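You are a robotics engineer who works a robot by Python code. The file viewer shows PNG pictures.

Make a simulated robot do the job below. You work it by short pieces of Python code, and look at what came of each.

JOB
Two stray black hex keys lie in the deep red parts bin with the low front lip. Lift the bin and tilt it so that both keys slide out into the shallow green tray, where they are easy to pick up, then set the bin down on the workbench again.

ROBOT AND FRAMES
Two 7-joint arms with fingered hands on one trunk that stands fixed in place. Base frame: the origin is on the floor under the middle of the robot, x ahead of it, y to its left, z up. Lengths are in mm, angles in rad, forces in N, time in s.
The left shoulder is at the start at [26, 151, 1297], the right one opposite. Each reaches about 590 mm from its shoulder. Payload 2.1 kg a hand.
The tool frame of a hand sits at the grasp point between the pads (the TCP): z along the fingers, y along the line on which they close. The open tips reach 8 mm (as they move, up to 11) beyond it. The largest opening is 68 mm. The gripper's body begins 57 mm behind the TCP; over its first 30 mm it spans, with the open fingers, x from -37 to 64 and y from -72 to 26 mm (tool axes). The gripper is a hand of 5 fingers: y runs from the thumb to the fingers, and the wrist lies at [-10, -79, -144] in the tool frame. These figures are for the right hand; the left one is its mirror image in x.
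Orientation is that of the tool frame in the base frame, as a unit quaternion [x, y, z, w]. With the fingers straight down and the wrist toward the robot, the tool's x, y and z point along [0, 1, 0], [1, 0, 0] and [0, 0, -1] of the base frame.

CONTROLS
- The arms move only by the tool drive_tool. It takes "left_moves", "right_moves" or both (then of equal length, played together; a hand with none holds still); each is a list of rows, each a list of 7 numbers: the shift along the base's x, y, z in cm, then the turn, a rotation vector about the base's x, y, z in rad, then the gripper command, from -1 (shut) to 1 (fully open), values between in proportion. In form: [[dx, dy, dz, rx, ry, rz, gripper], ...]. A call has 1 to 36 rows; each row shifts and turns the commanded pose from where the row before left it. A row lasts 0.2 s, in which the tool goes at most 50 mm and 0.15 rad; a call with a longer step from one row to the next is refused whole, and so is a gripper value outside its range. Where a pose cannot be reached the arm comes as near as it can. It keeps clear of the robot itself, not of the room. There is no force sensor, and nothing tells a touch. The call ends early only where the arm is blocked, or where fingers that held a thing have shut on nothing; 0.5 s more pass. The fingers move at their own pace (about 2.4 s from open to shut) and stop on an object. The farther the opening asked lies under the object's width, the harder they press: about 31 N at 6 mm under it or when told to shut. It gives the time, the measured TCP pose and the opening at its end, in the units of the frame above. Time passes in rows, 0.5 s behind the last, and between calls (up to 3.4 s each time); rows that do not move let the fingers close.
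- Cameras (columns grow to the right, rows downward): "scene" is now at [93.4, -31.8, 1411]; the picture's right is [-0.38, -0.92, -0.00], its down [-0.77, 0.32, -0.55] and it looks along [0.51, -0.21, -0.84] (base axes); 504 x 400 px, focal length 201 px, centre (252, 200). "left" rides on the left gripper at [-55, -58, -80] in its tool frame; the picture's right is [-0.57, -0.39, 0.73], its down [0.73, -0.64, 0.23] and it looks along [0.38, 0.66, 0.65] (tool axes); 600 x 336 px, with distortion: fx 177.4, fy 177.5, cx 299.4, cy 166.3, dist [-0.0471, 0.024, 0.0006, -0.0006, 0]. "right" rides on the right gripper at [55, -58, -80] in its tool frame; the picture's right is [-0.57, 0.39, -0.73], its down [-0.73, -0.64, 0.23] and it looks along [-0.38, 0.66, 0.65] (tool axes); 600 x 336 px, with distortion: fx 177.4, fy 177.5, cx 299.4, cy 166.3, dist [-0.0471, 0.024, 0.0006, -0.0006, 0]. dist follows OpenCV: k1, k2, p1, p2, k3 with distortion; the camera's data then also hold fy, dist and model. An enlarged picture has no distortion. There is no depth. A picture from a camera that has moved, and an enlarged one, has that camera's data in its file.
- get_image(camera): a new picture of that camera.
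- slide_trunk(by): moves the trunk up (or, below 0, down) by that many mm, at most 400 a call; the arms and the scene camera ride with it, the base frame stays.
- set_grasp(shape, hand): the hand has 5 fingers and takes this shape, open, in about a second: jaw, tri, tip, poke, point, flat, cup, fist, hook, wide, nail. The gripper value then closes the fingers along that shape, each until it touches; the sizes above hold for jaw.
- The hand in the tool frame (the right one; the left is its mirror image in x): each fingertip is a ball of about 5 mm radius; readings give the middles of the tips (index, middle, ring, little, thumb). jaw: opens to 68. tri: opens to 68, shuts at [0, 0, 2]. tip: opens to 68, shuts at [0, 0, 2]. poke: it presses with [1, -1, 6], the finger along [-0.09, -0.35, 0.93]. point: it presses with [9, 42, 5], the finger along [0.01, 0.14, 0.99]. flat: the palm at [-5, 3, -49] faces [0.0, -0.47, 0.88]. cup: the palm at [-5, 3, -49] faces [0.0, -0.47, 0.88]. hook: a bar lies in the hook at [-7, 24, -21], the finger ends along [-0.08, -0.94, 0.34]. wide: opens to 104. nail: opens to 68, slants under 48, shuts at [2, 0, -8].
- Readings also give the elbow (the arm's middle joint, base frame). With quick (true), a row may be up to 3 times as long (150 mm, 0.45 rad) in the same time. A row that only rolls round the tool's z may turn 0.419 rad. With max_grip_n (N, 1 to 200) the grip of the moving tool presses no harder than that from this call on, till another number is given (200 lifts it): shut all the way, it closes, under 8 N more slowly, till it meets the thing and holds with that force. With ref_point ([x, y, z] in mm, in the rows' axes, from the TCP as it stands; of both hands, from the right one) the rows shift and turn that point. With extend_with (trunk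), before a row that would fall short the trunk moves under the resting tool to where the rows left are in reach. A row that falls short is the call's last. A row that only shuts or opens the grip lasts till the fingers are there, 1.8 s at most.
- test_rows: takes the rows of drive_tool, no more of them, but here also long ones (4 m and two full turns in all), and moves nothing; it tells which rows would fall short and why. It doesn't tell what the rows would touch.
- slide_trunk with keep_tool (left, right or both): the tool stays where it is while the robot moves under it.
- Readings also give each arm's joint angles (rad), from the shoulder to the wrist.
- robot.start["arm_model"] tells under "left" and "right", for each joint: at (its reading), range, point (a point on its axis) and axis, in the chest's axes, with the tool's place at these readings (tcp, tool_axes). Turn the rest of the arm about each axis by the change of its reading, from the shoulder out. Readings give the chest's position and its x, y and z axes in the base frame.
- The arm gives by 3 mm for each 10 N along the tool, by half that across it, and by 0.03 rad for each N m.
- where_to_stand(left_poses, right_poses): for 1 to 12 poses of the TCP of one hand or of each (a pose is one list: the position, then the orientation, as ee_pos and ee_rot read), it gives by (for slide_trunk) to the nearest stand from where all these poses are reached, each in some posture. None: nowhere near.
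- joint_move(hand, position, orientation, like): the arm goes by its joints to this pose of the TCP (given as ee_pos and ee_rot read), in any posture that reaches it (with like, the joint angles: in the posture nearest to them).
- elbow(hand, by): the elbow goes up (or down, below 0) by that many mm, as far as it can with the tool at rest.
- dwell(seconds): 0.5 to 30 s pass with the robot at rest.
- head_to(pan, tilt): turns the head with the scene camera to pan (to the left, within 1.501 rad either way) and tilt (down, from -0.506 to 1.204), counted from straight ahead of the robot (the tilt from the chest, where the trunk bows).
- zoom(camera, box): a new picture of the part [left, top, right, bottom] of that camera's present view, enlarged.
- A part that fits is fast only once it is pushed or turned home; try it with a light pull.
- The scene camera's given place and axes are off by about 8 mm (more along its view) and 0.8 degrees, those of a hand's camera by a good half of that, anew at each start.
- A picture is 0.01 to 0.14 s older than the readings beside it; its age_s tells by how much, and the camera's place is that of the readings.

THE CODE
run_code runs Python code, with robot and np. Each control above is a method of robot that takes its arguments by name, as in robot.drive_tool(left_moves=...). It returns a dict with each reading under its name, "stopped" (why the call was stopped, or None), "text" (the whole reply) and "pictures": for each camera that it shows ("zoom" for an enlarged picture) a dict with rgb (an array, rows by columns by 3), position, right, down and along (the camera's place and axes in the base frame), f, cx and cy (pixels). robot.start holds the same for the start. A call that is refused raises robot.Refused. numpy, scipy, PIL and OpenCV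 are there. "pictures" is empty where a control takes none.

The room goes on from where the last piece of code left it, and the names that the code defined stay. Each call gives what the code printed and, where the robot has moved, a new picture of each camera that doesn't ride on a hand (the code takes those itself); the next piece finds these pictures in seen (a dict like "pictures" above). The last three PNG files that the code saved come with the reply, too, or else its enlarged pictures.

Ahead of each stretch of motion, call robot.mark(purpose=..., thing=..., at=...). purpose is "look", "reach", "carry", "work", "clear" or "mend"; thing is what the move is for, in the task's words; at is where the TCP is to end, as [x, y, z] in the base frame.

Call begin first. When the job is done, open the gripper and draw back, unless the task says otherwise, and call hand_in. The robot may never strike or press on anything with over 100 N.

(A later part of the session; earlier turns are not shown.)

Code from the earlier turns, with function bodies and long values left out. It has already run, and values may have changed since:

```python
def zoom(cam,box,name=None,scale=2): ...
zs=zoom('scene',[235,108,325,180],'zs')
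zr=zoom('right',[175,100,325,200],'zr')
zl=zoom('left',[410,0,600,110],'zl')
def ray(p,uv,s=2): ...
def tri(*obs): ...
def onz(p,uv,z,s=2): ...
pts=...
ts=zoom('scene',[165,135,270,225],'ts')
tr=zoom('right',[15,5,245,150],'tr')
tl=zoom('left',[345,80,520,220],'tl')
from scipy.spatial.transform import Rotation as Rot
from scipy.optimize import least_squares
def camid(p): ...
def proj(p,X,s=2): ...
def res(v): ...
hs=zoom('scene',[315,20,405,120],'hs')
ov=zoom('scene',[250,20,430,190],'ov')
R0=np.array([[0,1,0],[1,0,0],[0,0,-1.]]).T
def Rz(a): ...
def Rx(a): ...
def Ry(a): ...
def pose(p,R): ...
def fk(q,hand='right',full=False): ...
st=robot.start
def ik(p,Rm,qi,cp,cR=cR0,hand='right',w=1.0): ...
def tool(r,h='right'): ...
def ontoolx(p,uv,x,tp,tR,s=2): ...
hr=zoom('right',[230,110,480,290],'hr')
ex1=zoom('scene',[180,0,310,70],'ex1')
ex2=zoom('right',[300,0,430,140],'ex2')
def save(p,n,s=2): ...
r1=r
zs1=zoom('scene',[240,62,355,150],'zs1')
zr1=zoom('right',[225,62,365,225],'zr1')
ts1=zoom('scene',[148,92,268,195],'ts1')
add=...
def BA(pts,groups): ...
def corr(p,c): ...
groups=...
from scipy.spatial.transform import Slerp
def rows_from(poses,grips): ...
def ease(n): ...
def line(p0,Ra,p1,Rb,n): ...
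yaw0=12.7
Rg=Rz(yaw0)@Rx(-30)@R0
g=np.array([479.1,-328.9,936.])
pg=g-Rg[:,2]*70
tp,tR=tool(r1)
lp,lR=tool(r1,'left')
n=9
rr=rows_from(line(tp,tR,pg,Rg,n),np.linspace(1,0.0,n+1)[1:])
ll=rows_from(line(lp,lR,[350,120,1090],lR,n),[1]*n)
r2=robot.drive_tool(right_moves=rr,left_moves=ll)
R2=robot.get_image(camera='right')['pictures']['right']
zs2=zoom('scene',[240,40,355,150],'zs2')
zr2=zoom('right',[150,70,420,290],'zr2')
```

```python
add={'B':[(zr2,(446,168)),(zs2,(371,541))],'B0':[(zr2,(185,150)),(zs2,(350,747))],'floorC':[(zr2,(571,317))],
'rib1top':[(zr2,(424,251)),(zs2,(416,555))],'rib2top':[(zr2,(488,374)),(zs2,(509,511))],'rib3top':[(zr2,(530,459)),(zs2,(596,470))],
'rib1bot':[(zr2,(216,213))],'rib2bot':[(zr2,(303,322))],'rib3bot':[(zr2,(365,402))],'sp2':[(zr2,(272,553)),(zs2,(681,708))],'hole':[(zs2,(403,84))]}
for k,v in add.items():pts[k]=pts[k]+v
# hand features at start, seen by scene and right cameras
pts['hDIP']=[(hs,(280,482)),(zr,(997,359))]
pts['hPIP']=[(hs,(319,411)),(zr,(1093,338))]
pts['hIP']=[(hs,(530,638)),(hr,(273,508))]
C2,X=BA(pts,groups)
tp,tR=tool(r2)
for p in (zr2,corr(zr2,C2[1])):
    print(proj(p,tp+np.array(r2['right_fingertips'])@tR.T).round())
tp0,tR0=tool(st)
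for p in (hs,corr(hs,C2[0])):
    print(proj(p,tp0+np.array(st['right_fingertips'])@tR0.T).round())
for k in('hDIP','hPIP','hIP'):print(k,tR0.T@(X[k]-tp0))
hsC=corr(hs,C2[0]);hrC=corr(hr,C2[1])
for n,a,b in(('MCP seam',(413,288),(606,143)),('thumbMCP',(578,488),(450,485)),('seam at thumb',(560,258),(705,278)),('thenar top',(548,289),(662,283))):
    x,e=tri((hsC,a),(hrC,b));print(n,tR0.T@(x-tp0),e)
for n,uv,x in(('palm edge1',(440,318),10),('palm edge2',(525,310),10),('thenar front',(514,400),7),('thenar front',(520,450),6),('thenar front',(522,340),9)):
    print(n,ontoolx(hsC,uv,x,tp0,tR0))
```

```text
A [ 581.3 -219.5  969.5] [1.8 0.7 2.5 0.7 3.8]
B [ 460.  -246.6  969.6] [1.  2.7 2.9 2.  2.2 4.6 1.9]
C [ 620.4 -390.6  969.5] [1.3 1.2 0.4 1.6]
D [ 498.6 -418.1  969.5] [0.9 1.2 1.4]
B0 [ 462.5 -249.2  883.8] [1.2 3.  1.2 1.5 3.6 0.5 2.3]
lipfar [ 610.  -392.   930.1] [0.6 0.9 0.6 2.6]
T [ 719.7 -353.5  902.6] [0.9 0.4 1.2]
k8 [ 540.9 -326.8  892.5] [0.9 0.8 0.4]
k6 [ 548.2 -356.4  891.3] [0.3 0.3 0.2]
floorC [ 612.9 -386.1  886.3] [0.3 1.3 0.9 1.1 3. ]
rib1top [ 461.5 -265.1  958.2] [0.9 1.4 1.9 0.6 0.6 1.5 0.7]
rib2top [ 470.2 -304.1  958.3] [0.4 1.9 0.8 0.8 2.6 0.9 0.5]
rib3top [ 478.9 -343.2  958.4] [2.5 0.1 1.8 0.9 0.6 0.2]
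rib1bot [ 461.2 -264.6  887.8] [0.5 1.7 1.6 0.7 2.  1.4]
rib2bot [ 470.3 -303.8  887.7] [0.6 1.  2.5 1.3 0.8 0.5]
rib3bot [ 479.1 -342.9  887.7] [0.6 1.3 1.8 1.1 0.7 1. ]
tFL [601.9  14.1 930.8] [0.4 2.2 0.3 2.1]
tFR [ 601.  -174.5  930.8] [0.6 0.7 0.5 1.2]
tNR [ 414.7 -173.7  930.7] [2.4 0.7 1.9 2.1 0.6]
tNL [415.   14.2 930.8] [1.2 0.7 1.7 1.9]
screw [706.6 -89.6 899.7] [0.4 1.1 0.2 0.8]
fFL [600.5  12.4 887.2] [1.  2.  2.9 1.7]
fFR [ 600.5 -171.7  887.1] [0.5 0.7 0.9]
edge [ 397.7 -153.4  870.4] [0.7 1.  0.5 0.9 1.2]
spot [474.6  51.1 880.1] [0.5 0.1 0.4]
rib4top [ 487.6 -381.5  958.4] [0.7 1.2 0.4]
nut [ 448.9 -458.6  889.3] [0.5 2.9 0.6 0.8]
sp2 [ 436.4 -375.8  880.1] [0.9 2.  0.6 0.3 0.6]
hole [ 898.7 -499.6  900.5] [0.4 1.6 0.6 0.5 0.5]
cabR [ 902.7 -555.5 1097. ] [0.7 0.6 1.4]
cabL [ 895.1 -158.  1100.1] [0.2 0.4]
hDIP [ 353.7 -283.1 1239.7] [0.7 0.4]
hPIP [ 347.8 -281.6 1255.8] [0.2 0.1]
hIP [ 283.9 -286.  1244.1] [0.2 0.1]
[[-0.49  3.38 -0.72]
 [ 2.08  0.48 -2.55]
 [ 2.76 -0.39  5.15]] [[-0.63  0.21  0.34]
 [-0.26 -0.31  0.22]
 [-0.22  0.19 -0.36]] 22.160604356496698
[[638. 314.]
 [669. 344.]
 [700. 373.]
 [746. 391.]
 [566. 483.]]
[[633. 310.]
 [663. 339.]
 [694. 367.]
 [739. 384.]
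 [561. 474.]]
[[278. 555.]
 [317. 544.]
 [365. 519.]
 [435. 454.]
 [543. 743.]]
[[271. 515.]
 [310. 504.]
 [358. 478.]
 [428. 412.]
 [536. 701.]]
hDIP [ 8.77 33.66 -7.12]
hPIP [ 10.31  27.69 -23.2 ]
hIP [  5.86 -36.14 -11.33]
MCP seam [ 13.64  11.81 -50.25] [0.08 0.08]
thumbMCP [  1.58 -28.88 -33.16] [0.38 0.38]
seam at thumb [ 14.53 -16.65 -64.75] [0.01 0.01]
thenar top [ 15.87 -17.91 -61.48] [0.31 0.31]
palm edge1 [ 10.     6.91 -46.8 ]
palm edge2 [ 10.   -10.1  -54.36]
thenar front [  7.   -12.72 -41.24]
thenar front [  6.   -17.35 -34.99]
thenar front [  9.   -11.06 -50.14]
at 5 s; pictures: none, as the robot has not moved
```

```python
yaw0=12.6
Rg=Rz(yaw0)@Rx(-30)@R0
g=np.array([478.3,-329,935.5])
tp,tR=tool(r2);n=5
rr=rows_from(line(tp,tR,g,Rg,n),np.linspace(0,-0.35,n+1)[1:])
robot.mark(purpose='reach',thing='deep red parts bin',at=[float(x) for x in g])
r3=robot.drive_tool(right_moves=rr)
def show(r):
    print(r['stopped'],r['time'])
    for k in('right_ee_pos','right_ee_rot','right_grip_width','right_fingertips','right_joint angles','right_elbow','chest position'):print(k,r[k])
show(r3)
zs3=zoom('scene',[240,55,345,150],'zs3');zs3['cam']=0
zr3=zoom('right',[130,40,450,320],'zr3');zr3['cam']=1
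```

```text
None 6.8
right_ee_pos [479.0, -328.8, 936.1]
right_ee_rot [0.602, 0.755, -0.162, 0.203]
right_grip_width 20.8
right_fingertips [[3.8, 15.1, 3.6], [-7.4, 16.3, 1.1], [-18.6, 16.3, 0.0], [-27.4, 18.1, -8.2], [1.1, -12.1, 1.0]]
right_joint angles [1.005, 0.789, -0.723, 1.173, 0.586, -1.011, -0.145]
right_elbow [179.5, -292.9, 1053.7]
chest position [21.8, 0.3, 1137.5]
zs3 {'position': array([ 108.5,  -30. , 1250.2]), 'right': array([-0.38, -0.92,  0.  ]), 'down': array([-0.77,  0.32, -0.55]), 'along': array([ 0.51, -0.21, -0.84]), 'f': 847.3, 'cx': 81.5, 'cy': 610.5, 'age_s': 0.048} (400, 504, 3)
zr3 {'position': array([ 404. , -256.6,  977.5]), 'right': array([ 0.4 , -0.04,  0.91]), 'down': array([-0.46, -0.87,  0.17]), 'along': array([ 0.79, -0.49, -0.37]), 'f': 205.9, 'cx': 310.8, 'cy': 149.9, 'age_s': 0.018} (332, 600, 3)
at 7 s; pictures: scene, zs3.png, zr3.png
```

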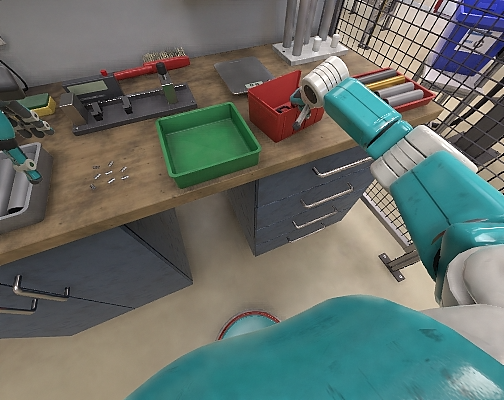

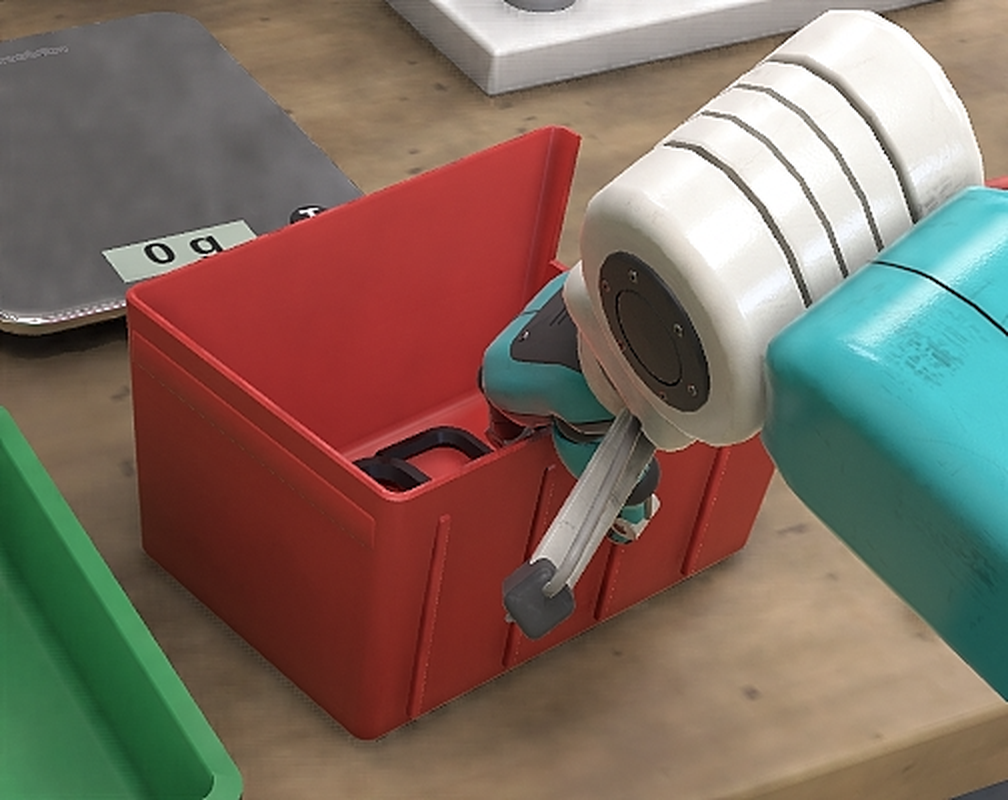

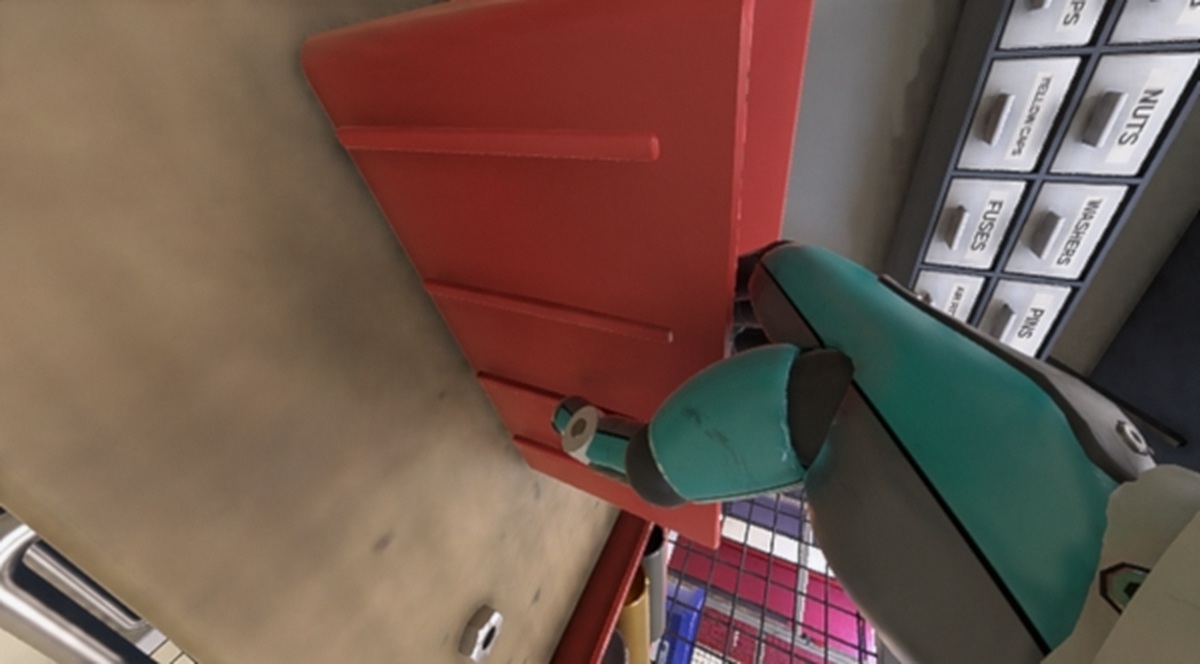

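```python
pc=corr(zr3,C2[1])
for k in('rib1top','rib1bot','rib2top','rib2bot','rib3bot','D','B0'):print(k,proj(pc,X[k]).round())
robot.mark(purpose='reach',thing='deep red parts bin',at=[float(x) for x in g])
r4=robot.drive_tool(right_moves=[[0,0,0,0,0,0,-1]]);show(r4)
zs4=zoom('scene',[240,55,345,150],'zs4');zs4['cam']=0
zr4=zoom('right',[130,40,450,320],'zr4');zr4['cam']=1
```

```text
rib1top [650. 140.]
rib1bot [330. 131.]
rib2top [667. 333.]
rib2bot [418. 281.]
rib3bot [473. 374.]
D [715. 545.]
B0 [292.  45.]
None 8.5
right_ee_pos [478.6, -328.9, 936.4]
right_ee_rot [0.602, 0.755, -0.163, 0.202]
right_grip_width 0.0
right_fingertips [[3.8, 3.5, 3.1], [-7.4, 0.8, 1.2], [-19.9, -2.9, -0.1], [-25.9, -2.8, -8.4], [3.9, -3.2, 0.7]]
right_joint angles [1.005, 0.789, -0.723, 1.173, 0.59, -1.012, -0.147]
right_elbow [179.5, -292.9, 1053.7]
chest position [21.6, 0.4, 1137.5]
zs4 {'position': array([ 108.4,  -29.9, 1250.2]), 'right': array([-0.38, -0.92,  0.  ]), 'down': array([-0.77,  0.32, -0.55]), 'along': array([ 0.51, -0.21, -0.84]), 'f': 847.3, 'cx': 81.5, 'cy': 610.5, 'age_s': 0.043} (400, 504, 3)
zr4 {'position': array([ 403.6, -256.8,  978. ]), 'right': array([ 0.41, -0.04,  0.91]), 'down': array([-0.46, -0.87,  0.17]), 'along': array([ 0.79, -0.49, -0.37]), 'f': 205.9, 'cx': 310.8, 'cy': 149.9, 'age_s': 0.013} (332, 600, 3)
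at 8 s; pictures: scene, zs4.png, zr4.png
```

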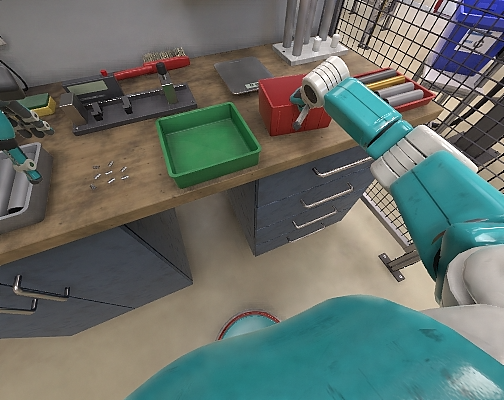

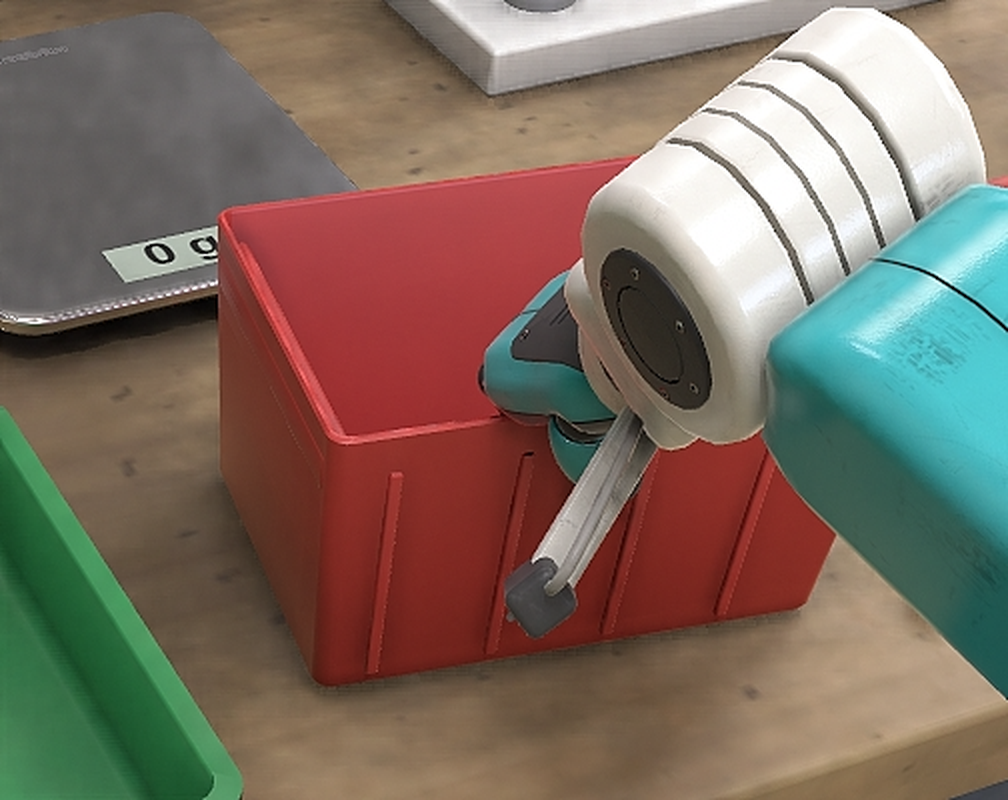

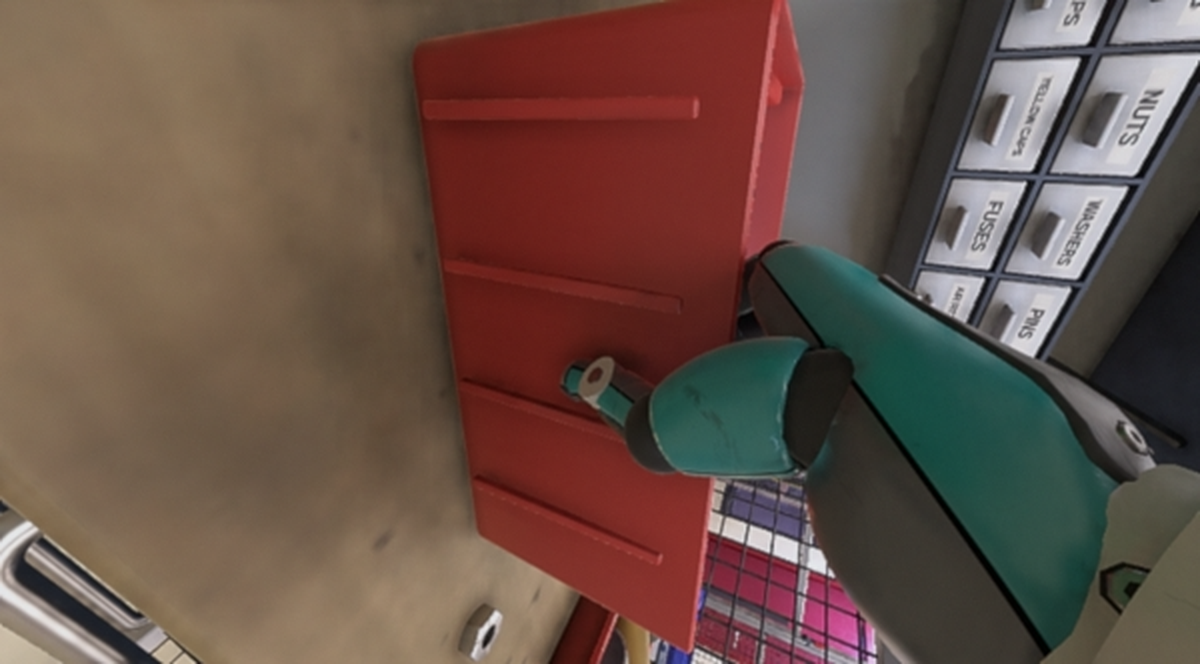

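```python
Ob=np.array([478.3,-329,935.5]);Rb0=Rz(12.6)
M={k:Rb0.T@(X[k]-Ob) for k in('A','B','C','D','B0','lipfar','floorC','rib1top','rib2top','rib3top','rib4top','rib1bot','rib2bot','rib3bot')}
M['rib4bot']=M['rib4top']+M['rib3bot']-M['rib3top']
for k in M:print(k,M[k].round(1))
def pnp(obs,r,x0=None):
    tp,tR=tool(r)
    Rn=tR@(Rx(-30)@R0).T   # nominal bin frame carried by the hand
    def f(v):
        Rb=Rn@Rot.from_rotvec(v[3:]).as_matrix();o=tp+Rn@v[:3]
        return np.concatenate([proj(corr(p,C2[p['cam']]),o+Rb@M[k])-uv for p,k,uv in obs])
    s=least_squares(f,np.zeros(6) if x0 is None else x0,x_scale=[1,1,1,.01,.01,.01],loss='soft_l1',f_scale=3)
    Rb=Rn@Rot.from_rotvec(s.x[3:]).as_matrix();o=tp+Rn@s.x[:3]
    print('in hand: shift',s.x[:3].round(1),'rot',np.degrees(s.x[3:]).round(1),'rms',np.sqrt(np.mean(s.fun**2)).round(1))
    print('world: origin',o.round(1),'yaw,sag,tilt',Rot.from_matrix(Rb).as_euler('ZYX',degrees=True).round(1))
    return o,Rb
_=pnp([(zr3,'rib1top',(657,148)),(zr3,'rib1bot',(338,137)),(zr3,'rib2top',(671,337)),(zr3,'rib2bot',(425,286)),(zr3,'rib3bot',(478,376)),(zr3,'rib4bot',(513,438)),(zr3,'D',(718,547))],r3)
o4,Rb4=pnp([(zr4,'rib1top',(697,108)),(zr4,'rib1bot',(424,110)),(zr4,'rib2top',(681,306)),(zr4,'rib2bot',(446,266)),(zr4,'rib3bot',(462,386)),(zr4,'rib4bot',(476,483)),(zr4,'rib4top',(661,559)),(zr4,'D',(692,649))],r4)
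_=pnp([(zs4,'rib1top',(397,473)),(zs4,'rib1bot',(372,674)),(zs4,'rib2top',(528,455)),(zs4,'rib2bot',(492,654)),(zs4,'rib3bot',(609,634)),(zs4,'rib4bot',(723,615)),(zs4,'A',(223,211)),(zs4,'B',(337,441))],r4)
```

```text
A [124.4  84.3  34. ]
B [ 0.1 84.4 34.1]
C [125.2 -91.1  34. ]
D [  0.4 -91.3  34. ]
B0 [  2.   81.3 -51.7]
lipfar [114.8 -90.2  -5.4]
floorC [118.9 -85.1 -49.2]
rib1top [-2.4 66.  22.7]
rib2top [-2.4 26.1 22.8]
rib3top [ -2.5 -14.   22.9]
rib4top [ -2.4 -53.3  22.9]
rib1bot [ -2.6  66.6 -47.7]
rib2bot [ -2.3  26.4 -47.8]
rib3bot [ -2.3 -13.7 -47.8]
rib4bot [ -2.2 -53.  -47.8]
in hand: shift [-0.3 -1.4  0.3] rot [-0.  -0.2 -0.3] rms 0.6
world: origin [ 479.  -330.3  936.4] yaw,sag,tilt [12.6 -0.2 -0.1]
in hand: shift [-0.9 -0.1 -0.1] rot [ -0.2   0.2 -22.3] rms 1.5
world: origin [ 477.7 -329.2  936.3] yaw,sag,tilt [-9.5  0.3 -0.4]
in hand: shift [-4.1  3.5  1.2] rot [ -0.6  -0.5 -22.5] rms 1.1
world: origin [ 473.8 -326.4  937.6] yaw,sag,tilt [-9.7 -0.5 -0.7]
at 8 s; pictures: none, as the robot has not moved
```

```python
cp=np.array(r4['chest position']);cR=np.array(r4['chest axes']).T;q4=np.array(r4['right_joint angles'])
def track(poses,q,cp=cp,every=1,lab=None):
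    for i,(p,Rm) in enumerate(poses):
        q,e=ik(p,Rm,q,cp,cR);J=fk(q,full=True)[2]
        if i%every==0 or i==len(poses)-1:print('  ',i if lab is None else lab[i],np.round(p),q,round(e,1),'el',(cp+cR@J[3][0]).round(),'wr',(cp+cR@J[5][0]).round())
    return q
for cen,by,rho in(((505,-315),15,0),((505,-315),15,10),((510,-315),30,0)):
    print('centre',cen,'yaw',by,'rho',rho)
    gp=np.r_[cen,927.]+Rz(by)@[0,88,0];H=Rz(-90)@Rx(rho)@R0
    qg=track(line(*tool(r4),gp,Rz(by)@H,10),q4,every=10)
    for psi in(-15,-30,-45):
        print(' psi',psi)
        lipv=np.array([0,-177,3.]);ps=[];lab=[]
        pe=np.array([505,-65,970.])-Rz(psi)@Rx(90)@lipv
        for t in range(0,151,15):
            if t<105:
                u=t/105;ps.append(((gp+[0,0,80])*(1-u)+pe*u,Rz(by+(psi-by)*u)@Rx(t)@H))
            else: ps.append((np.array([505,-65,970.])-Rz(psi)@Rx(t-15)@lipv,Rz(psi)@Rx(t)@H))
            lab.append(t)
        track(ps,qg,every=2,lab=lab)
```

```text
centre (505, -315) yaw 15 rho 0
   0 [ 479. -329.  936.] [ 1.02  0.77 -0.73  1.12  0.6  -0.99 -0.18] 0.0 el [ 185. -288. 1054.] wr [ 388. -284. 1066.]
   10 [ 482. -230.  927.] [ 1.31  0.14 -0.6   0.45 -0.03 -1.51  1.43] 0.0 el [ 250. -165. 1085.] wr [ 452. -156. 1071.]
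 psi -15
   0 [ 482. -230. 1007.] [ 1.43  0.19 -0.59  0.61 -0.01 -1.75  1.32] 0.0 el [ 254. -175. 1112.] wr [ 452. -156. 1151.]
   30 [ 489. -182. 1047.] [ 1.7   0.12 -0.32  0.24  0.21 -1.77  1.39] 21.3 el [ 253. -167. 1173.] wr [ 452. -184. 1207.]
   60 [ 496. -134. 1087.] [ 1.73  0.16 -0.02  0.24  0.43 -1.83  1.61] 29.0 el [ 249. -182. 1181.] wr [ 446. -214. 1222.]
   90 [ 502.  -86. 1127.] [ 1.69  0.14  0.28  0.24  0.65 -1.71  1.78] 14.4 el [ 250. -187. 1171.] wr [ 448. -222. 1203.]
   120 [ 494. -106. 1142.] [ 1.47  0.16  0.58  0.44  0.92 -1.72  1.75] 0.0 el [ 250. -197. 1120.] wr [ 442. -262. 1138.]
   150 [ 473. -184. 1097.] [ 1.26  0.3   0.93  0.24  1.17 -1.82  1.48] 15.7 el [ 230. -233. 1075.] wr [ 409. -310. 1017.]
 psi -30
   0 [ 482. -230. 1007.] [ 1.43  0.19 -0.59  0.61 -0.01 -1.75  1.32] 0.0 el [ 254. -175. 1112.] wr [ 452. -156. 1151.]
   30 [ 489. -182. 1047.] [ 1.7   0.12 -0.32  0.24  0.2  -1.78  1.46] 21.2 el [ 253. -167. 1173.] wr [ 452. -184. 1207.]
   60 [ 496. -134. 1087.] [ 1.73  0.16 -0.02  0.24  0.43 -1.8   1.74] 19.6 el [ 249. -182. 1181.] wr [ 446. -212. 1223.]
   90 [ 503.  -86. 1127.] [ 1.8   0.16  0.22  0.04  0.64 -1.52  1.87] 7.7 el [ 245. -188. 1194.] wr [ 446. -216. 1208.]
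   120 [ 484. -102. 1142.] [ 1.63  0.26  0.48  0.04  0.97 -1.46  1.61] 41.8 el [ 245. -215. 1156.] wr [ 443. -259. 1139.]
   150 [ 443. -172. 1097.] [ 1.27  0.36  0.79  0.04  1.35 -1.7   1.22] 33.5 el [ 227. -242. 1081.] wr [ 403. -303.  999.]
 psi -45
   0 [ 482. -230. 1007.] [ 1.43  0.19 -0.59  0.61 -0.01 -1.75  1.32] 0.0 el [ 254. -175. 1112.] wr [ 452. -156. 1151.]
   30 [ 489. -182. 1047.] [ 1.7   0.12 -0.31  0.24  0.19 -1.79  1.54] 21.1 el [ 253. -166. 1173.] wr [ 452. -183. 1207.]
   60 [ 496. -135. 1087.] [ 1.74  0.15 -0.02  0.24  0.41 -1.77  1.88] 10.5 el [ 249. -180. 1182.] wr [ 446. -209. 1225.]
   90 [ 504.  -87. 1127.] [ 1.81  0.13  0.18  0.04  0.62 -1.42  2.04] 30.1 el [ 245. -182. 1198.] wr [ 446. -206. 1216.]
   120 [ 475.  -95. 1142.] [ 1.63  0.23  0.44  0.04  1.01 -1.29  1.63] 82.3 el [ 247. -208. 1156.] wr [ 446. -247. 1138.]
   150 [ 418. -152. 1097.] [ 1.2   0.3   0.76  0.04  1.52 -1.62  1.  ] 80.7 el [ 228. -229. 1065.] wr [ 401. -278.  970.]
centre (505, -315) yaw 15 rho 10
   0 [ 479. -329.  936.] [ 1.02  0.77 -0.73  1.12  0.6  -0.99 -0.18] 0.0 el [ 185. -288. 1054.] wr [ 388. -284. 1066.]
   10 [ 482. -230.  927.] [ 1.08  0.27 -0.51  0.93 -0.06 -1.6   1.51] 0.0 el [ 229. -194. 1041.] wr [ 428. -163. 1067.]
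 psi -15
   0 [ 482. -230. 1007.] [ 1.24  0.28 -0.49  1.01 -0.03 -1.81  1.4 ] 0.0 el [ 242. -198. 1075.] wr [ 428. -163. 1147.]
   30 [ 489. -182. 1047.] [ 1.7   0.12 -0.26  0.25  0.16 -1.69  1.48] 2.1 el [ 253. -169. 1173.] wr [ 452. -187. 1207.]
   60 [ 496. -134. 1087.] [ 1.73  0.15  0.01  0.24  0.39 -1.75  1.7 ] 9.7 el [ 249. -182. 1182.] wr [ 446. -212. 1223.]
   90 [ 502.  -86. 1127.] [ 1.79  0.16  0.27  0.04  0.61 -1.55  1.83] 2.9 el [ 245. -190. 1193.] wr [ 446. -218. 1207.]
   120 [ 494. -106. 1142.] [ 1.63  0.26  0.54  0.04  0.91 -1.52  1.69] 19.4 el [ 245. -217. 1157.] wr [ 442. -261. 1141.]
   150 [ 473. -184. 1097.] [ 1.31  0.38  0.85  0.04  1.23 -1.69  1.48] 2.0 el [ 227. -246. 1088.] wr [ 406. -310. 1015.]
 psi -30
   0 [ 482. -230. 1007.] [ 1.24  0.28 -0.49  1.01 -0.03 -1.81  1.4 ] 0.0 el [ 242. -198. 1075.] wr [ 428. -163. 1147.]
   30 [ 489. -182. 1047.] [ 1.7   0.12 -0.26  0.25  0.15 -1.7   1.55] 1.8 el [ 253. -167. 1173.] wr [ 452. -185. 1207.]
   60 [ 496. -134. 1087.] [ 1.74  0.14  0.01  0.24  0.37 -1.73  1.84] 0.6 el [ 249. -179. 1183.] wr [ 446. -208. 1225.]
   90 [ 503.  -86. 1127.] [ 1.81  0.14  0.22  0.04  0.6  -1.44  2.  ] 25.6 el [ 245. -184. 1197.] wr [ 446. -208. 1214.]
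   120 [ 484. -102. 1142.] [ 1.63  0.25  0.48  0.04  0.95 -1.37  1.72] 60.8 el [ 246. -213. 1157.] wr [ 444. -255. 1141.]
   150 [ 443. -172. 1097.] [ 1.25  0.35  0.8   0.04  1.39 -1.63  1.3 ] 52.1 el [ 227. -240. 1077.] wr [ 402. -299.  992.]
 psi -45
   0 [ 482. -230. 1007.] [ 1.24  0.28 -0.49  1.01 -0.03 -1.81  1.4 ] 0.0 el [ 242. -198. 1075.] wr [ 428. -163. 1147.]
   30 [ 489. -182. 1047.] [ 1.7   0.11 -0.26  0.25  0.14 -1.71  1.63] 1.7 el [ 253. -166. 1173.] wr [ 452. -182. 1207.]
   60 [ 496. -135. 1087.] [ 1.84  0.13 -0.02  0.04  0.35 -1.6   1.95] 6.2 el [ 244. -175. 1204.] wr [ 444. -201. 1228.]
   90 [ 504.  -87. 1127.] [ 1.83  0.1   0.15  0.04  0.55 -1.34  2.21] 46.1 el [ 245. -174. 1203.] wr [ 446. -192. 1225.]
   120 [ 475.  -95. 1142.] [ 1.64  0.21  0.43  0.04  0.99 -1.18  1.75] 100.6 el [ 248. -203. 1158.] wr [ 448. -238. 1142.]
   150 [ 418. -152. 1097.] [ 1.17  0.26  0.79  0.04  1.58 -1.54  1.03] 97.3 el [ 228. -223. 1058.] wr [ 399. -264.  957.]
centre (510, -315) yaw 30 rho 0
   0 [ 479. -329.  936.] [ 1.02  0.77 -0.73  1.12  0.6  -0.99 -0.18] 0.0 el [ 185. -288. 1054.] wr [ 388. -284. 1066.]
   10 [ 466. -239.  927.] [ 1.05  0.37 -0.56  1.07  0.06 -1.64  1.22] 0.0 el [ 221. -214. 1037.] wr [ 418. -175. 1071.]
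 psi -15
   0 [ 466. -239. 1007.] [ 1.22  0.38 -0.54  1.13  0.1  -1.84  1.11] 0.0 el [ 235. -217. 1072.] wr [ 418. -175. 1151.]
   30 [ 477. -188. 1047.] [ 1.71  0.15 -0.36  0.24  0.25 -1.77  1.19] 13.9 el [ 252. -171. 1174.] wr [ 451. -193. 1209.]
   60 [ 489. -138. 1087.] [ 1.73  0.17 -0.06  0.24  0.47 -1.87  1.5 ] 31.6 el [ 249. -185. 1181.] wr [ 445. -218. 1222.]
   90 [ 500.  -87. 1127.] [ 1.69  0.15  0.26  0.24  0.67 -1.74  1.76] 16.9 el [ 250. -188. 1171.] wr [ 448. -224. 1203.]
   120 [ 494. -106. 1142.] [ 1.46  0.17  0.56  0.44  0.94 -1.72  1.76] 0.0 el [ 250. -198. 1119.] wr [ 442. -262. 1138.]
   150 [ 473. -184. 1097.] [ 1.26  0.3   0.91  0.24  1.2  -1.81  1.49] 15.7 el [ 230. -233. 1075.] wr [ 409. -310. 1017.]
 psi -30
   0 [ 466. -239. 1007.] [ 1.22  0.38 -0.54  1.13  0.1  -1.84  1.11] 0.0 el [ 235. -217. 1072.] wr [ 418. -175. 1151.]
   30 [ 478. -188. 1047.] [ 1.71  0.15 -0.36  0.24  0.24 -1.78  1.26] 13.7 el [ 252. -171. 1174.] wr [ 451. -192. 1209.]
   60 [ 489. -138. 1087.] [ 1.73  0.17 -0.05  0.24  0.46 -1.84  1.63] 22.2 el [ 249. -184. 1181.] wr [ 445. -218. 1223.]
   90 [ 501.  -88. 1127.] [ 1.79  0.17  0.21  0.04  0.67 -1.55  1.84] 5.3 el [ 245. -189. 1193.] wr [ 446. -219. 1208.]
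   120 [ 484. -102. 1142.] [ 1.63  0.26  0.46  0.04  0.99 -1.46  1.61] 41.8 el [ 245. -214. 1156.] wr [ 443. -259. 1139.]
   150 [ 443. -172. 1097.] [ 1.27  0.36  0.77  0.04  1.37 -1.7   1.22] 33.5 el [ 227. -242. 1081.] wr [ 403. -303.  999.]
 psi -45
   0 [ 466. -239. 1007.] [ 1.22  0.38 -0.54  1.13  0.1  -1.84  1.11] 0.0 el [ 235. -217. 1072.] wr [ 418. -175. 1151.]
   30 [ 478. -189. 1047.] [ 1.71  0.14 -0.35  0.24  0.23 -1.79  1.33] 13.5 el [ 252. -171. 1174.] wr [ 451. -192. 1209.]
   60 [ 489. -138. 1087.] [ 1.74  0.17 -0.04  0.24  0.44 -1.81  1.77] 12.8 el [ 249. -184. 1182.] wr [ 445. -216. 1224.]
   90 [ 501.  -88. 1127.] [ 1.81  0.14  0.16  0.04  0.65 -1.45  2.01] 28.0 el [ 245. -183. 1198.] wr [ 446. -210. 1215.]
   120 [ 475.  -95. 1142.] [ 1.63  0.23  0.41  0.04  1.03 -1.29  1.63] 82.3 el [ 247. -207. 1157.] wr [ 446. -247. 1138.]
   150 [ 418. -152. 1097.] [ 1.2   0.3   0.73  0.04  1.54 -1.62  1.  ] 80.7 el [ 229. -229. 1066.] wr [ 401. -278.  970.]
at 8 s; pictures: none, as the robot has not moved
```

```python
from scipy.interpolate import PchipInterpolator
def inhand(o,Rb,r):
    tp,tR=tool(r);return Rb.T@(tp-o),Rb.T@tR
hp,hR=inhand(o4,Rb4,r4)
def binR(e):return Rot.from_euler('ZYX',e,degrees=True).as_matrix()
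def binpath(us,keys,n,hp,hR):
    f=PchipInterpolator(us,np.array(keys,float),axis=0);out=[]
    for u in ease(n):
        v=f(u);Rb=binR(v[3:]);out.append((v[:3]+Rb@hp,Rb@hR))
    return out
e4=Rot.from_matrix(Rb4).as_euler('ZYX',degrees=True)
ps=binpath([0,.35,1],[np.r_[o4,e4],np.r_[o4+[-2,1,36],e4],[462,-290,1040,-11,0,32]],12,hp,hR)
rr=rows_from(ps,[-1]*12)
print(np.abs(np.array(rr)).max(0))
t=robot.test_rows(right_moves=rr)['text'];print(t)
if t.startswith('every row'):
    robot.mark(purpose='carry',thing='deep red parts bin',at=[float(x) for x in ps[-1][0]])
    r5=robot.drive_tool(right_moves=rr);show(r5)
    zs5=zoom('scene',[215,0,365,150],'zs5');zs5['cam']=0
    zr5=zoom('right',[130,40,450,320],'zr5');zr5['cam']=1
```

```text
[0.24 0.71 1.14 0.11 0.02 0.01 1.  ]
every row is in reach
right fingertips at the last pose, as now bent (base frame): [[467.0, -285.0, 1037.0], [465.0, -297.0, 1038.0], [462.0, -309.0, 1039.0], [462.0, -316.0, 1047.0], [460.0, -286.0, 1038.0]]
None 11.4
right_ee_pos [462.6, -290.7, 1039.6]
right_ee_rot [0.654, 0.75, 0.079, 0.064]
right_grip_width 0.0
right_fingertips [[3.8, 3.5, 3.1], [-5.7, -0.9, 2.7], [-17.4, -5.5, -0.8], [-25.9, -2.8, -8.4], [5.6, -3.5, 0.9]]
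right_joint angles [1.068, 0.887, -0.424, 1.361, 1.035, -1.25, -0.023]
right_elbow [172.1, -310.8, 1074.9]
chest position [21.6, -0.5, 1138.0]
zs5 {'position': array([ 108.9,  -30.6, 1250.1]), 'right': array([-0.38, -0.92,  0.  ]), 'down': array([-0.77,  0.32, -0.55]), 'along': array([ 0.51, -0.21, -0.84]), 'f': 536.6, 'cx': 150.7, 'cy': 533.3, 'age_s': 0.035} (400, 504, 3)
zr5 {'position': array([ 384.8, -245.2, 1106.3]), 'right': array([ 0.31, -0.53,  0.79]), 'down': array([-0.48, -0.8 , -0.36]), 'along': array([ 0.82, -0.26, -0.5 ]), 'f': 205.9, 'cx': 310.8, 'cy': 149.9, 'age_s': 0.039} (332, 600, 3)
at 11 s; pictures: scene, zs5.png, zr5.png
```

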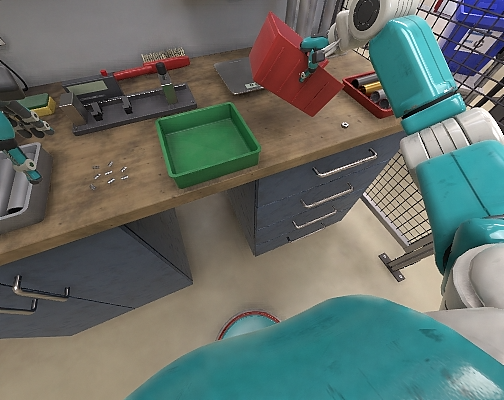

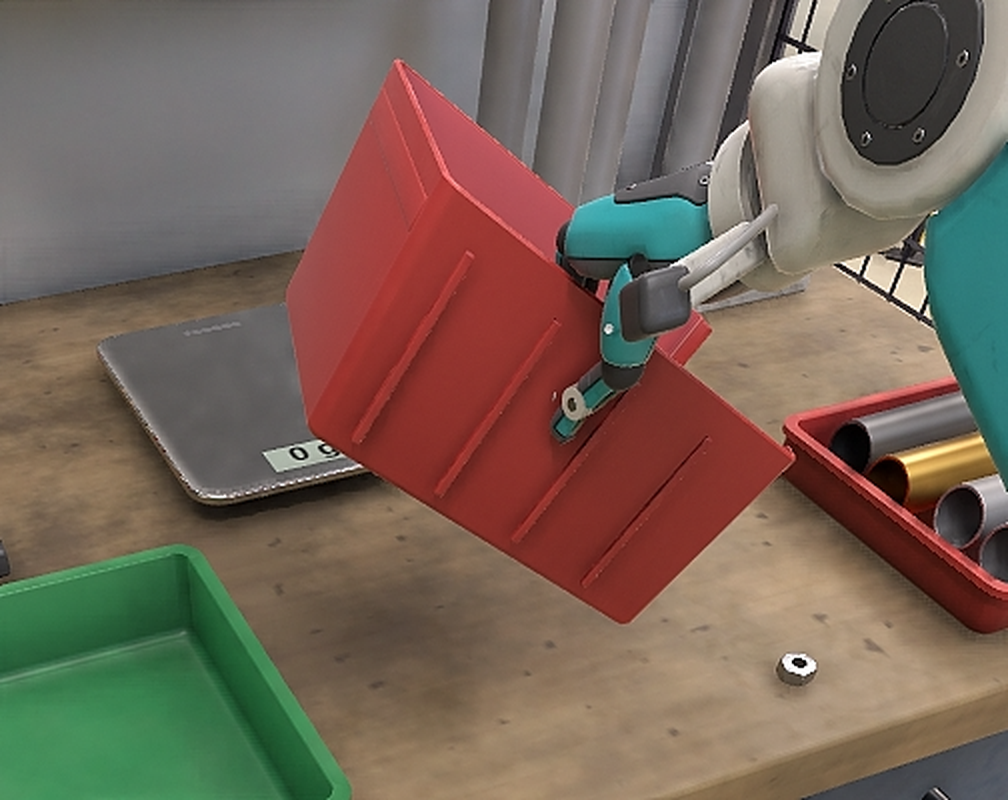

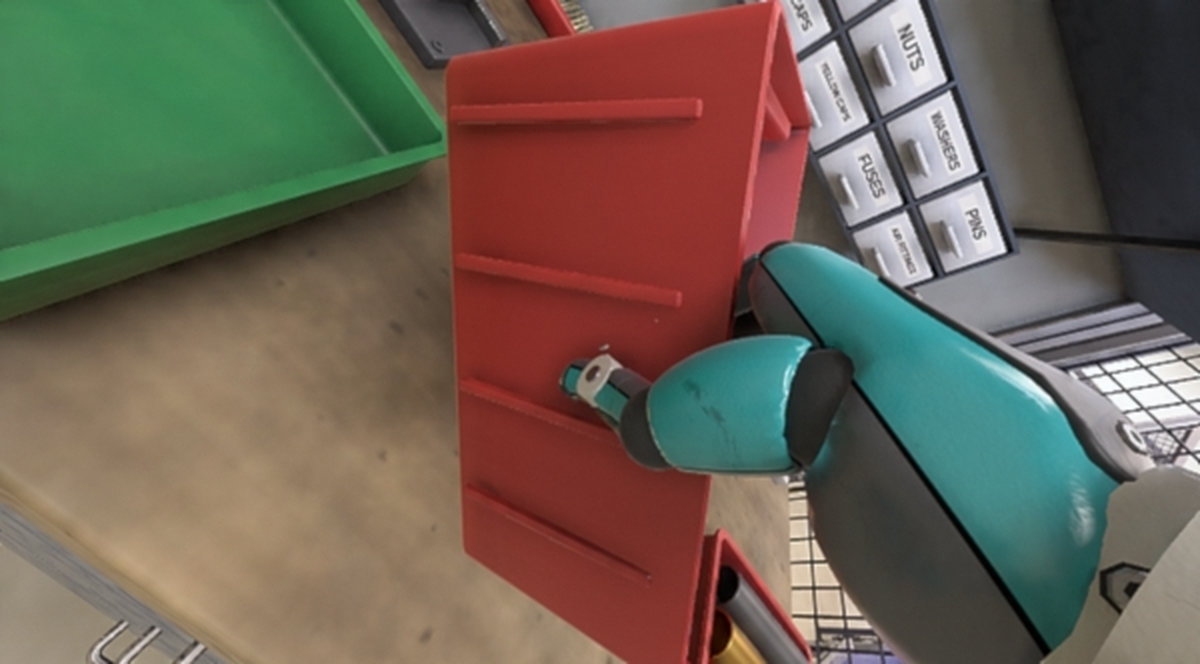

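```python
o5,Rb5=pnp([(zr5,'rib1top',(701,109)),(zr5,'rib1bot',(449,115)),(zr5,'rib2top',(681,299)),(zr5,'rib2bot',(456,260)),(zr5,'rib3bot',(461,384)),(zr5,'rib4bot',(467,492)),(zr5,'rib4top',(651,583))],r5)
_=pnp([(zs5,'rib1top',(470,254)),(zs5,'rib1bot',(357,441)),(zs5,'rib2top',(556,321)),(zs5,'rib2bot',(439,494)),(zs5,'rib3bot',(515,541)),(zs5,'rib4bot',(586,586)),(zs5,'rib4top',(710,437)),(zs5,'A',(398,61)),(zs5,'B',(443,172)),(zs5,'D',(793,459))],r5)
```

```text
in hand: shift [-1.   2.1 -1.5] rot [ -1.6  -2.5 -29.4] rms 1.4
world: origin [ 461.3 -288.3 1039.2] yaw,sag,tilt [-18.8   1.5  31.2]
in hand: shift [-2.   2.4 -0.5] rot [ -1.3  -2.7 -29.6] rms 2.6
world: origin [ 460.2 -288.7 1040. ] yaw,sag,tilt [-19.    1.5  31.5]
at 11 s; pictures: none, as the robot has not moved
```

```python
import itertools
cor=np.array(list(itertools.product((-2.5,128),(-93,87),(-55,34))),float)
edges=[(a,b) for a,b in itertools.combinations(cor,2) if (a!=b).sum()==1]
BP=np.vstack([a+(b-a)*np.linspace(0,1,30)[:,None] for a,b in edges])
face=np.array([[u,s_,-55] for u in np.linspace(0,126,12) for s_ in np.linspace(-93,87,18)]+[[u,-93,h] for u in np.linspace(0,126,12) for h in np.linspace(-55,-5,6)]+[[128,s_,h] for s_ in np.linspace(-93,87,18) for h in np.linspace(-55,34,9)])
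BP=np.vstack([BP,face])
boxes={'table':([397,-800,830],[1000,900,880]),'floor':([410,-180,880],[606,20,885]),'near':([404,-185,880],[413,25,931]),'far':([603,-185,880],[612,25,931]),'right':([404,-185,880],[612,-176,931]),'left':([404,16,880],[612,25,931]),'scale':([680,-380,880],[900,-200,905]),'jig':([690,-110,880],[850,250,1000])}
def bd(P,b):
    lo,hi=np.array(b[0]),np.array(b[1]);d=np.maximum(lo-P,P-hi);return np.linalg.norm(np.maximum(d,0),axis=1)+np.minimum(d.max(1),0)
HS=np.array([[-30,10,-30,9],[-28,10,-55,12],[-25,-25,-70,15],[-10,-46,-100,33],[-10,-79,-144,58],[55,-62,-86,20],[2,-29,-33,9]],float)
def clear(o,Rb,tp,tR):
    P=o+BP@Rb.T;H=tp+HS[:,:3]@tR.T
    a=min((bd(P,b).min().round(),k) for k,b in boxes.items());h=min(((bd(H,b)-HS[:,3]).min().round(),k) for k,b in boxes.items())
    return f'bin {a[0]} {a[1]} hand {h[0]} {h[1]}'
def report(ps,hp,hR,q,every=1):
    for i,(p,Rm) in enumerate(ps):
        Rb=Rm@hR.T;o=p-Rb@hp;q,e=ik(p,Rm,q,cp,cR)
        gb=Rb.T@[0,0,-1];tau=np.cross([62,-35,-28],gb*2.4)/1000
        if i%every==0 or i==len(ps)-1:print(i,p.round(),'g',gb,'tw',round(-tau@[0,.6,.8],3),'lip',(o+Rb@[10,-91,-5]).round(),(o+Rb@[115,-91,-5]).round(),clear(o,Rb,p,Rm),'q4',q[3].round(2),'e',round(e,1))
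hp,hR=inhand(o5,Rb5,r5)
e5=Rot.from_matrix(Rb5).as_euler('ZYX',degrees=True)
ps=binpath([0,.35,.7,1],[np.r_[o5,e5],[461,-200,1066,-17,2,36],[460,-105,1068,-14,5,46],[460,-52,1055,-12,10,64]],14,hp,hR)
report(ps,hp,hR,np.array(r5['right_joint angles']))
rr=rows_from(ps,[-1]*14);print(np.abs(np.array(rr)).max(0))
```

```text
0 [ 463. -291. 1040.] g [ 0.03 -0.52 -0.85] tw -0.015 lip [ 445. -362.  988.] [ 545. -396.  985.] bin 61.0 table hand 164.0 right q4 1.31 e 0.0
1 [ 463. -282. 1043.] g [ 0.03 -0.52 -0.85] tw -0.015 lip [ 445. -354.  991.] [ 545. -387.  988.] bin 64.0 table hand 162.0 right q4 1.34 e 0.0
2 [ 463. -270. 1049.] g [ 0.03 -0.53 -0.85] tw -0.013 lip [ 446. -341.  996.] [ 545. -374.  993.] bin 69.0 table hand 160.0 right q4 1.38 e 0.0
3 [ 463. -253. 1055.] g [ 0.03 -0.54 -0.84] tw -0.011 lip [ 446. -324. 1001.] [ 546. -356.  998.] bin 75.0 table hand 158.0 right q4 1.43 e 0.0
4 [ 462. -234. 1061.] g [ 0.03 -0.56 -0.83] tw -0.009 lip [ 447. -303. 1006.] [ 547. -335. 1003.] bin 78.0 right hand 156.0 right q4 1.47 e 0.0
5 [ 462. -212. 1066.] g [ 0.03 -0.58 -0.82] tw -0.005 lip [ 448. -280. 1008.] [ 548. -311. 1005.] bin 67.0 right hand 154.0 right q4 1.52 e 0.0
6 [ 462. -187. 1067.] g [ 0.04 -0.6  -0.8 ] tw -0.0 lip [ 448. -254. 1007.] [ 549. -284. 1003.] bin 51.0 right hand 152.0 right q4 1.56 e 0.0
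7 [ 462. -160. 1067.] g [ 0.05 -0.63 -0.77] tw 0.005 lip [ 449. -224. 1005.] [ 550. -253. 1000.] bin 36.0 right hand 153.0 near q4 1.6 e 0.0
8 [ 462. -133. 1068.] g [ 0.07 -0.67 -0.74] tw 0.012 lip [ 449. -194. 1002.] [ 550. -221.  995.] bin 26.0 right hand 153.0 near q4 1.62 e 0.0
9 [ 461. -111. 1068.] g [ 0.08 -0.71 -0.7 ] tw 0.02 lip [ 449. -168.  999.] [ 551. -193.  990.] bin 26.0 right hand 152.0 near q4 1.63 e 0.0
10 [ 461.  -93. 1067.] g [ 0.1  -0.75 -0.65] tw 0.029 lip [ 449. -145.  994.] [ 551. -169.  983.] bin 38.0 far hand 151.0 near q4 1.63 e 0.0
11 [ 461.  -78. 1063.] g [ 0.12 -0.8  -0.59] tw 0.039 lip [ 449. -125.  987.] [ 551. -148.  974.] bin 36.0 far hand 146.0 near q4 1.64 e 0.0
12 [ 461.  -67. 1060.] g [ 0.14 -0.84 -0.53] tw 0.049 lip [ 449. -107.  980.] [ 550. -130.  965.] bin 35.0 far hand 142.0 near q4 1.64 e 0.0
13 [ 461.  -59. 1056.] g [ 0.16 -0.87 -0.47] tw 0.057 lip [448. -94. 974.] [ 550. -116.  957.] bin 34.0 far hand 137.0 near q4 1.64 e 0.0
14 [ 461.  -54. 1054.] g [ 0.17 -0.89 -0.43] tw 0.062 lip [448. -86. 971.] [ 549. -107.  952.] bin 34.0 far hand 134.0 near q4 1.65 e 0.0
[0.03 2.72 0.64 0.08 0.   0.01 1.  ]
at 11 s; pictures: none, as the robot has not moved
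```

```python
t=robot.test_rows(right_moves=rr)['text'];print(t[:60])
if t.startswith('every row'):
    robot.mark(purpose='carry',thing='deep red parts bin',at=[float(x) for x in ps[-1][0]])
    r6=robot.drive_tool(right_moves=rr);show(r6)
    zs6=zoom('scene',[110,20,310,200],'zs6');zs6['cam']=0
    zr6=zoom('right',[130,30,450,336],'zr6');zr6['cam']=1
    L6=robot.get_image(camera='left')['pictures']['left'];save(L6,'L6')
```

```text
every row is in reach
right fingertips at the last pose, as 
None 14.7
right_ee_pos [461.7, -51.3, 1053.6]
right_ee_rot [0.624, 0.711, 0.3, -0.124]
right_grip_width 0.0
right_fingertips [[3.5, -1.9, 1.3], [-5.6, -7.1, -4.3], [-16.7, -6.1, -2.8], [-26.5, -1.7, -8.7], [14.2, 8.5, -5.5]]
right_joint angles [0.97, 0.44, -0.49, 1.688, 0.819, -1.161, 0.728]
right_elbow [208.3, -232.5, 1025.2]
chest position [21.4, 0.4, 1138.0]
zs6 {'position': array([ 109. ,  -29.2, 1250.4]), 'right': array([-0.38, -0.92,  0.  ]), 'down': array([-0.77,  0.32, -0.55]), 'along': array([ 0.51, -0.21, -0.84]), 'f': 447.2, 'cx': 345.3, 'cy': 400.0, 'age_s': 0.026} (400, 504, 3)
zr6 {'position': array([ 379.4,  -56.9, 1130.2]), 'right': array([ 0.34, -0.87,  0.37]), 'down': array([-0.43, -0.49, -0.76]), 'along': array([ 0.84,  0.1 , -0.54]), 'f': 188.4, 'cx': 309.9, 'cy': 147.9, 'age_s': 0.03} (332, 600, 3)
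at 15 s; pictures: scene, zs6.png, zr6.png, L6.png
```

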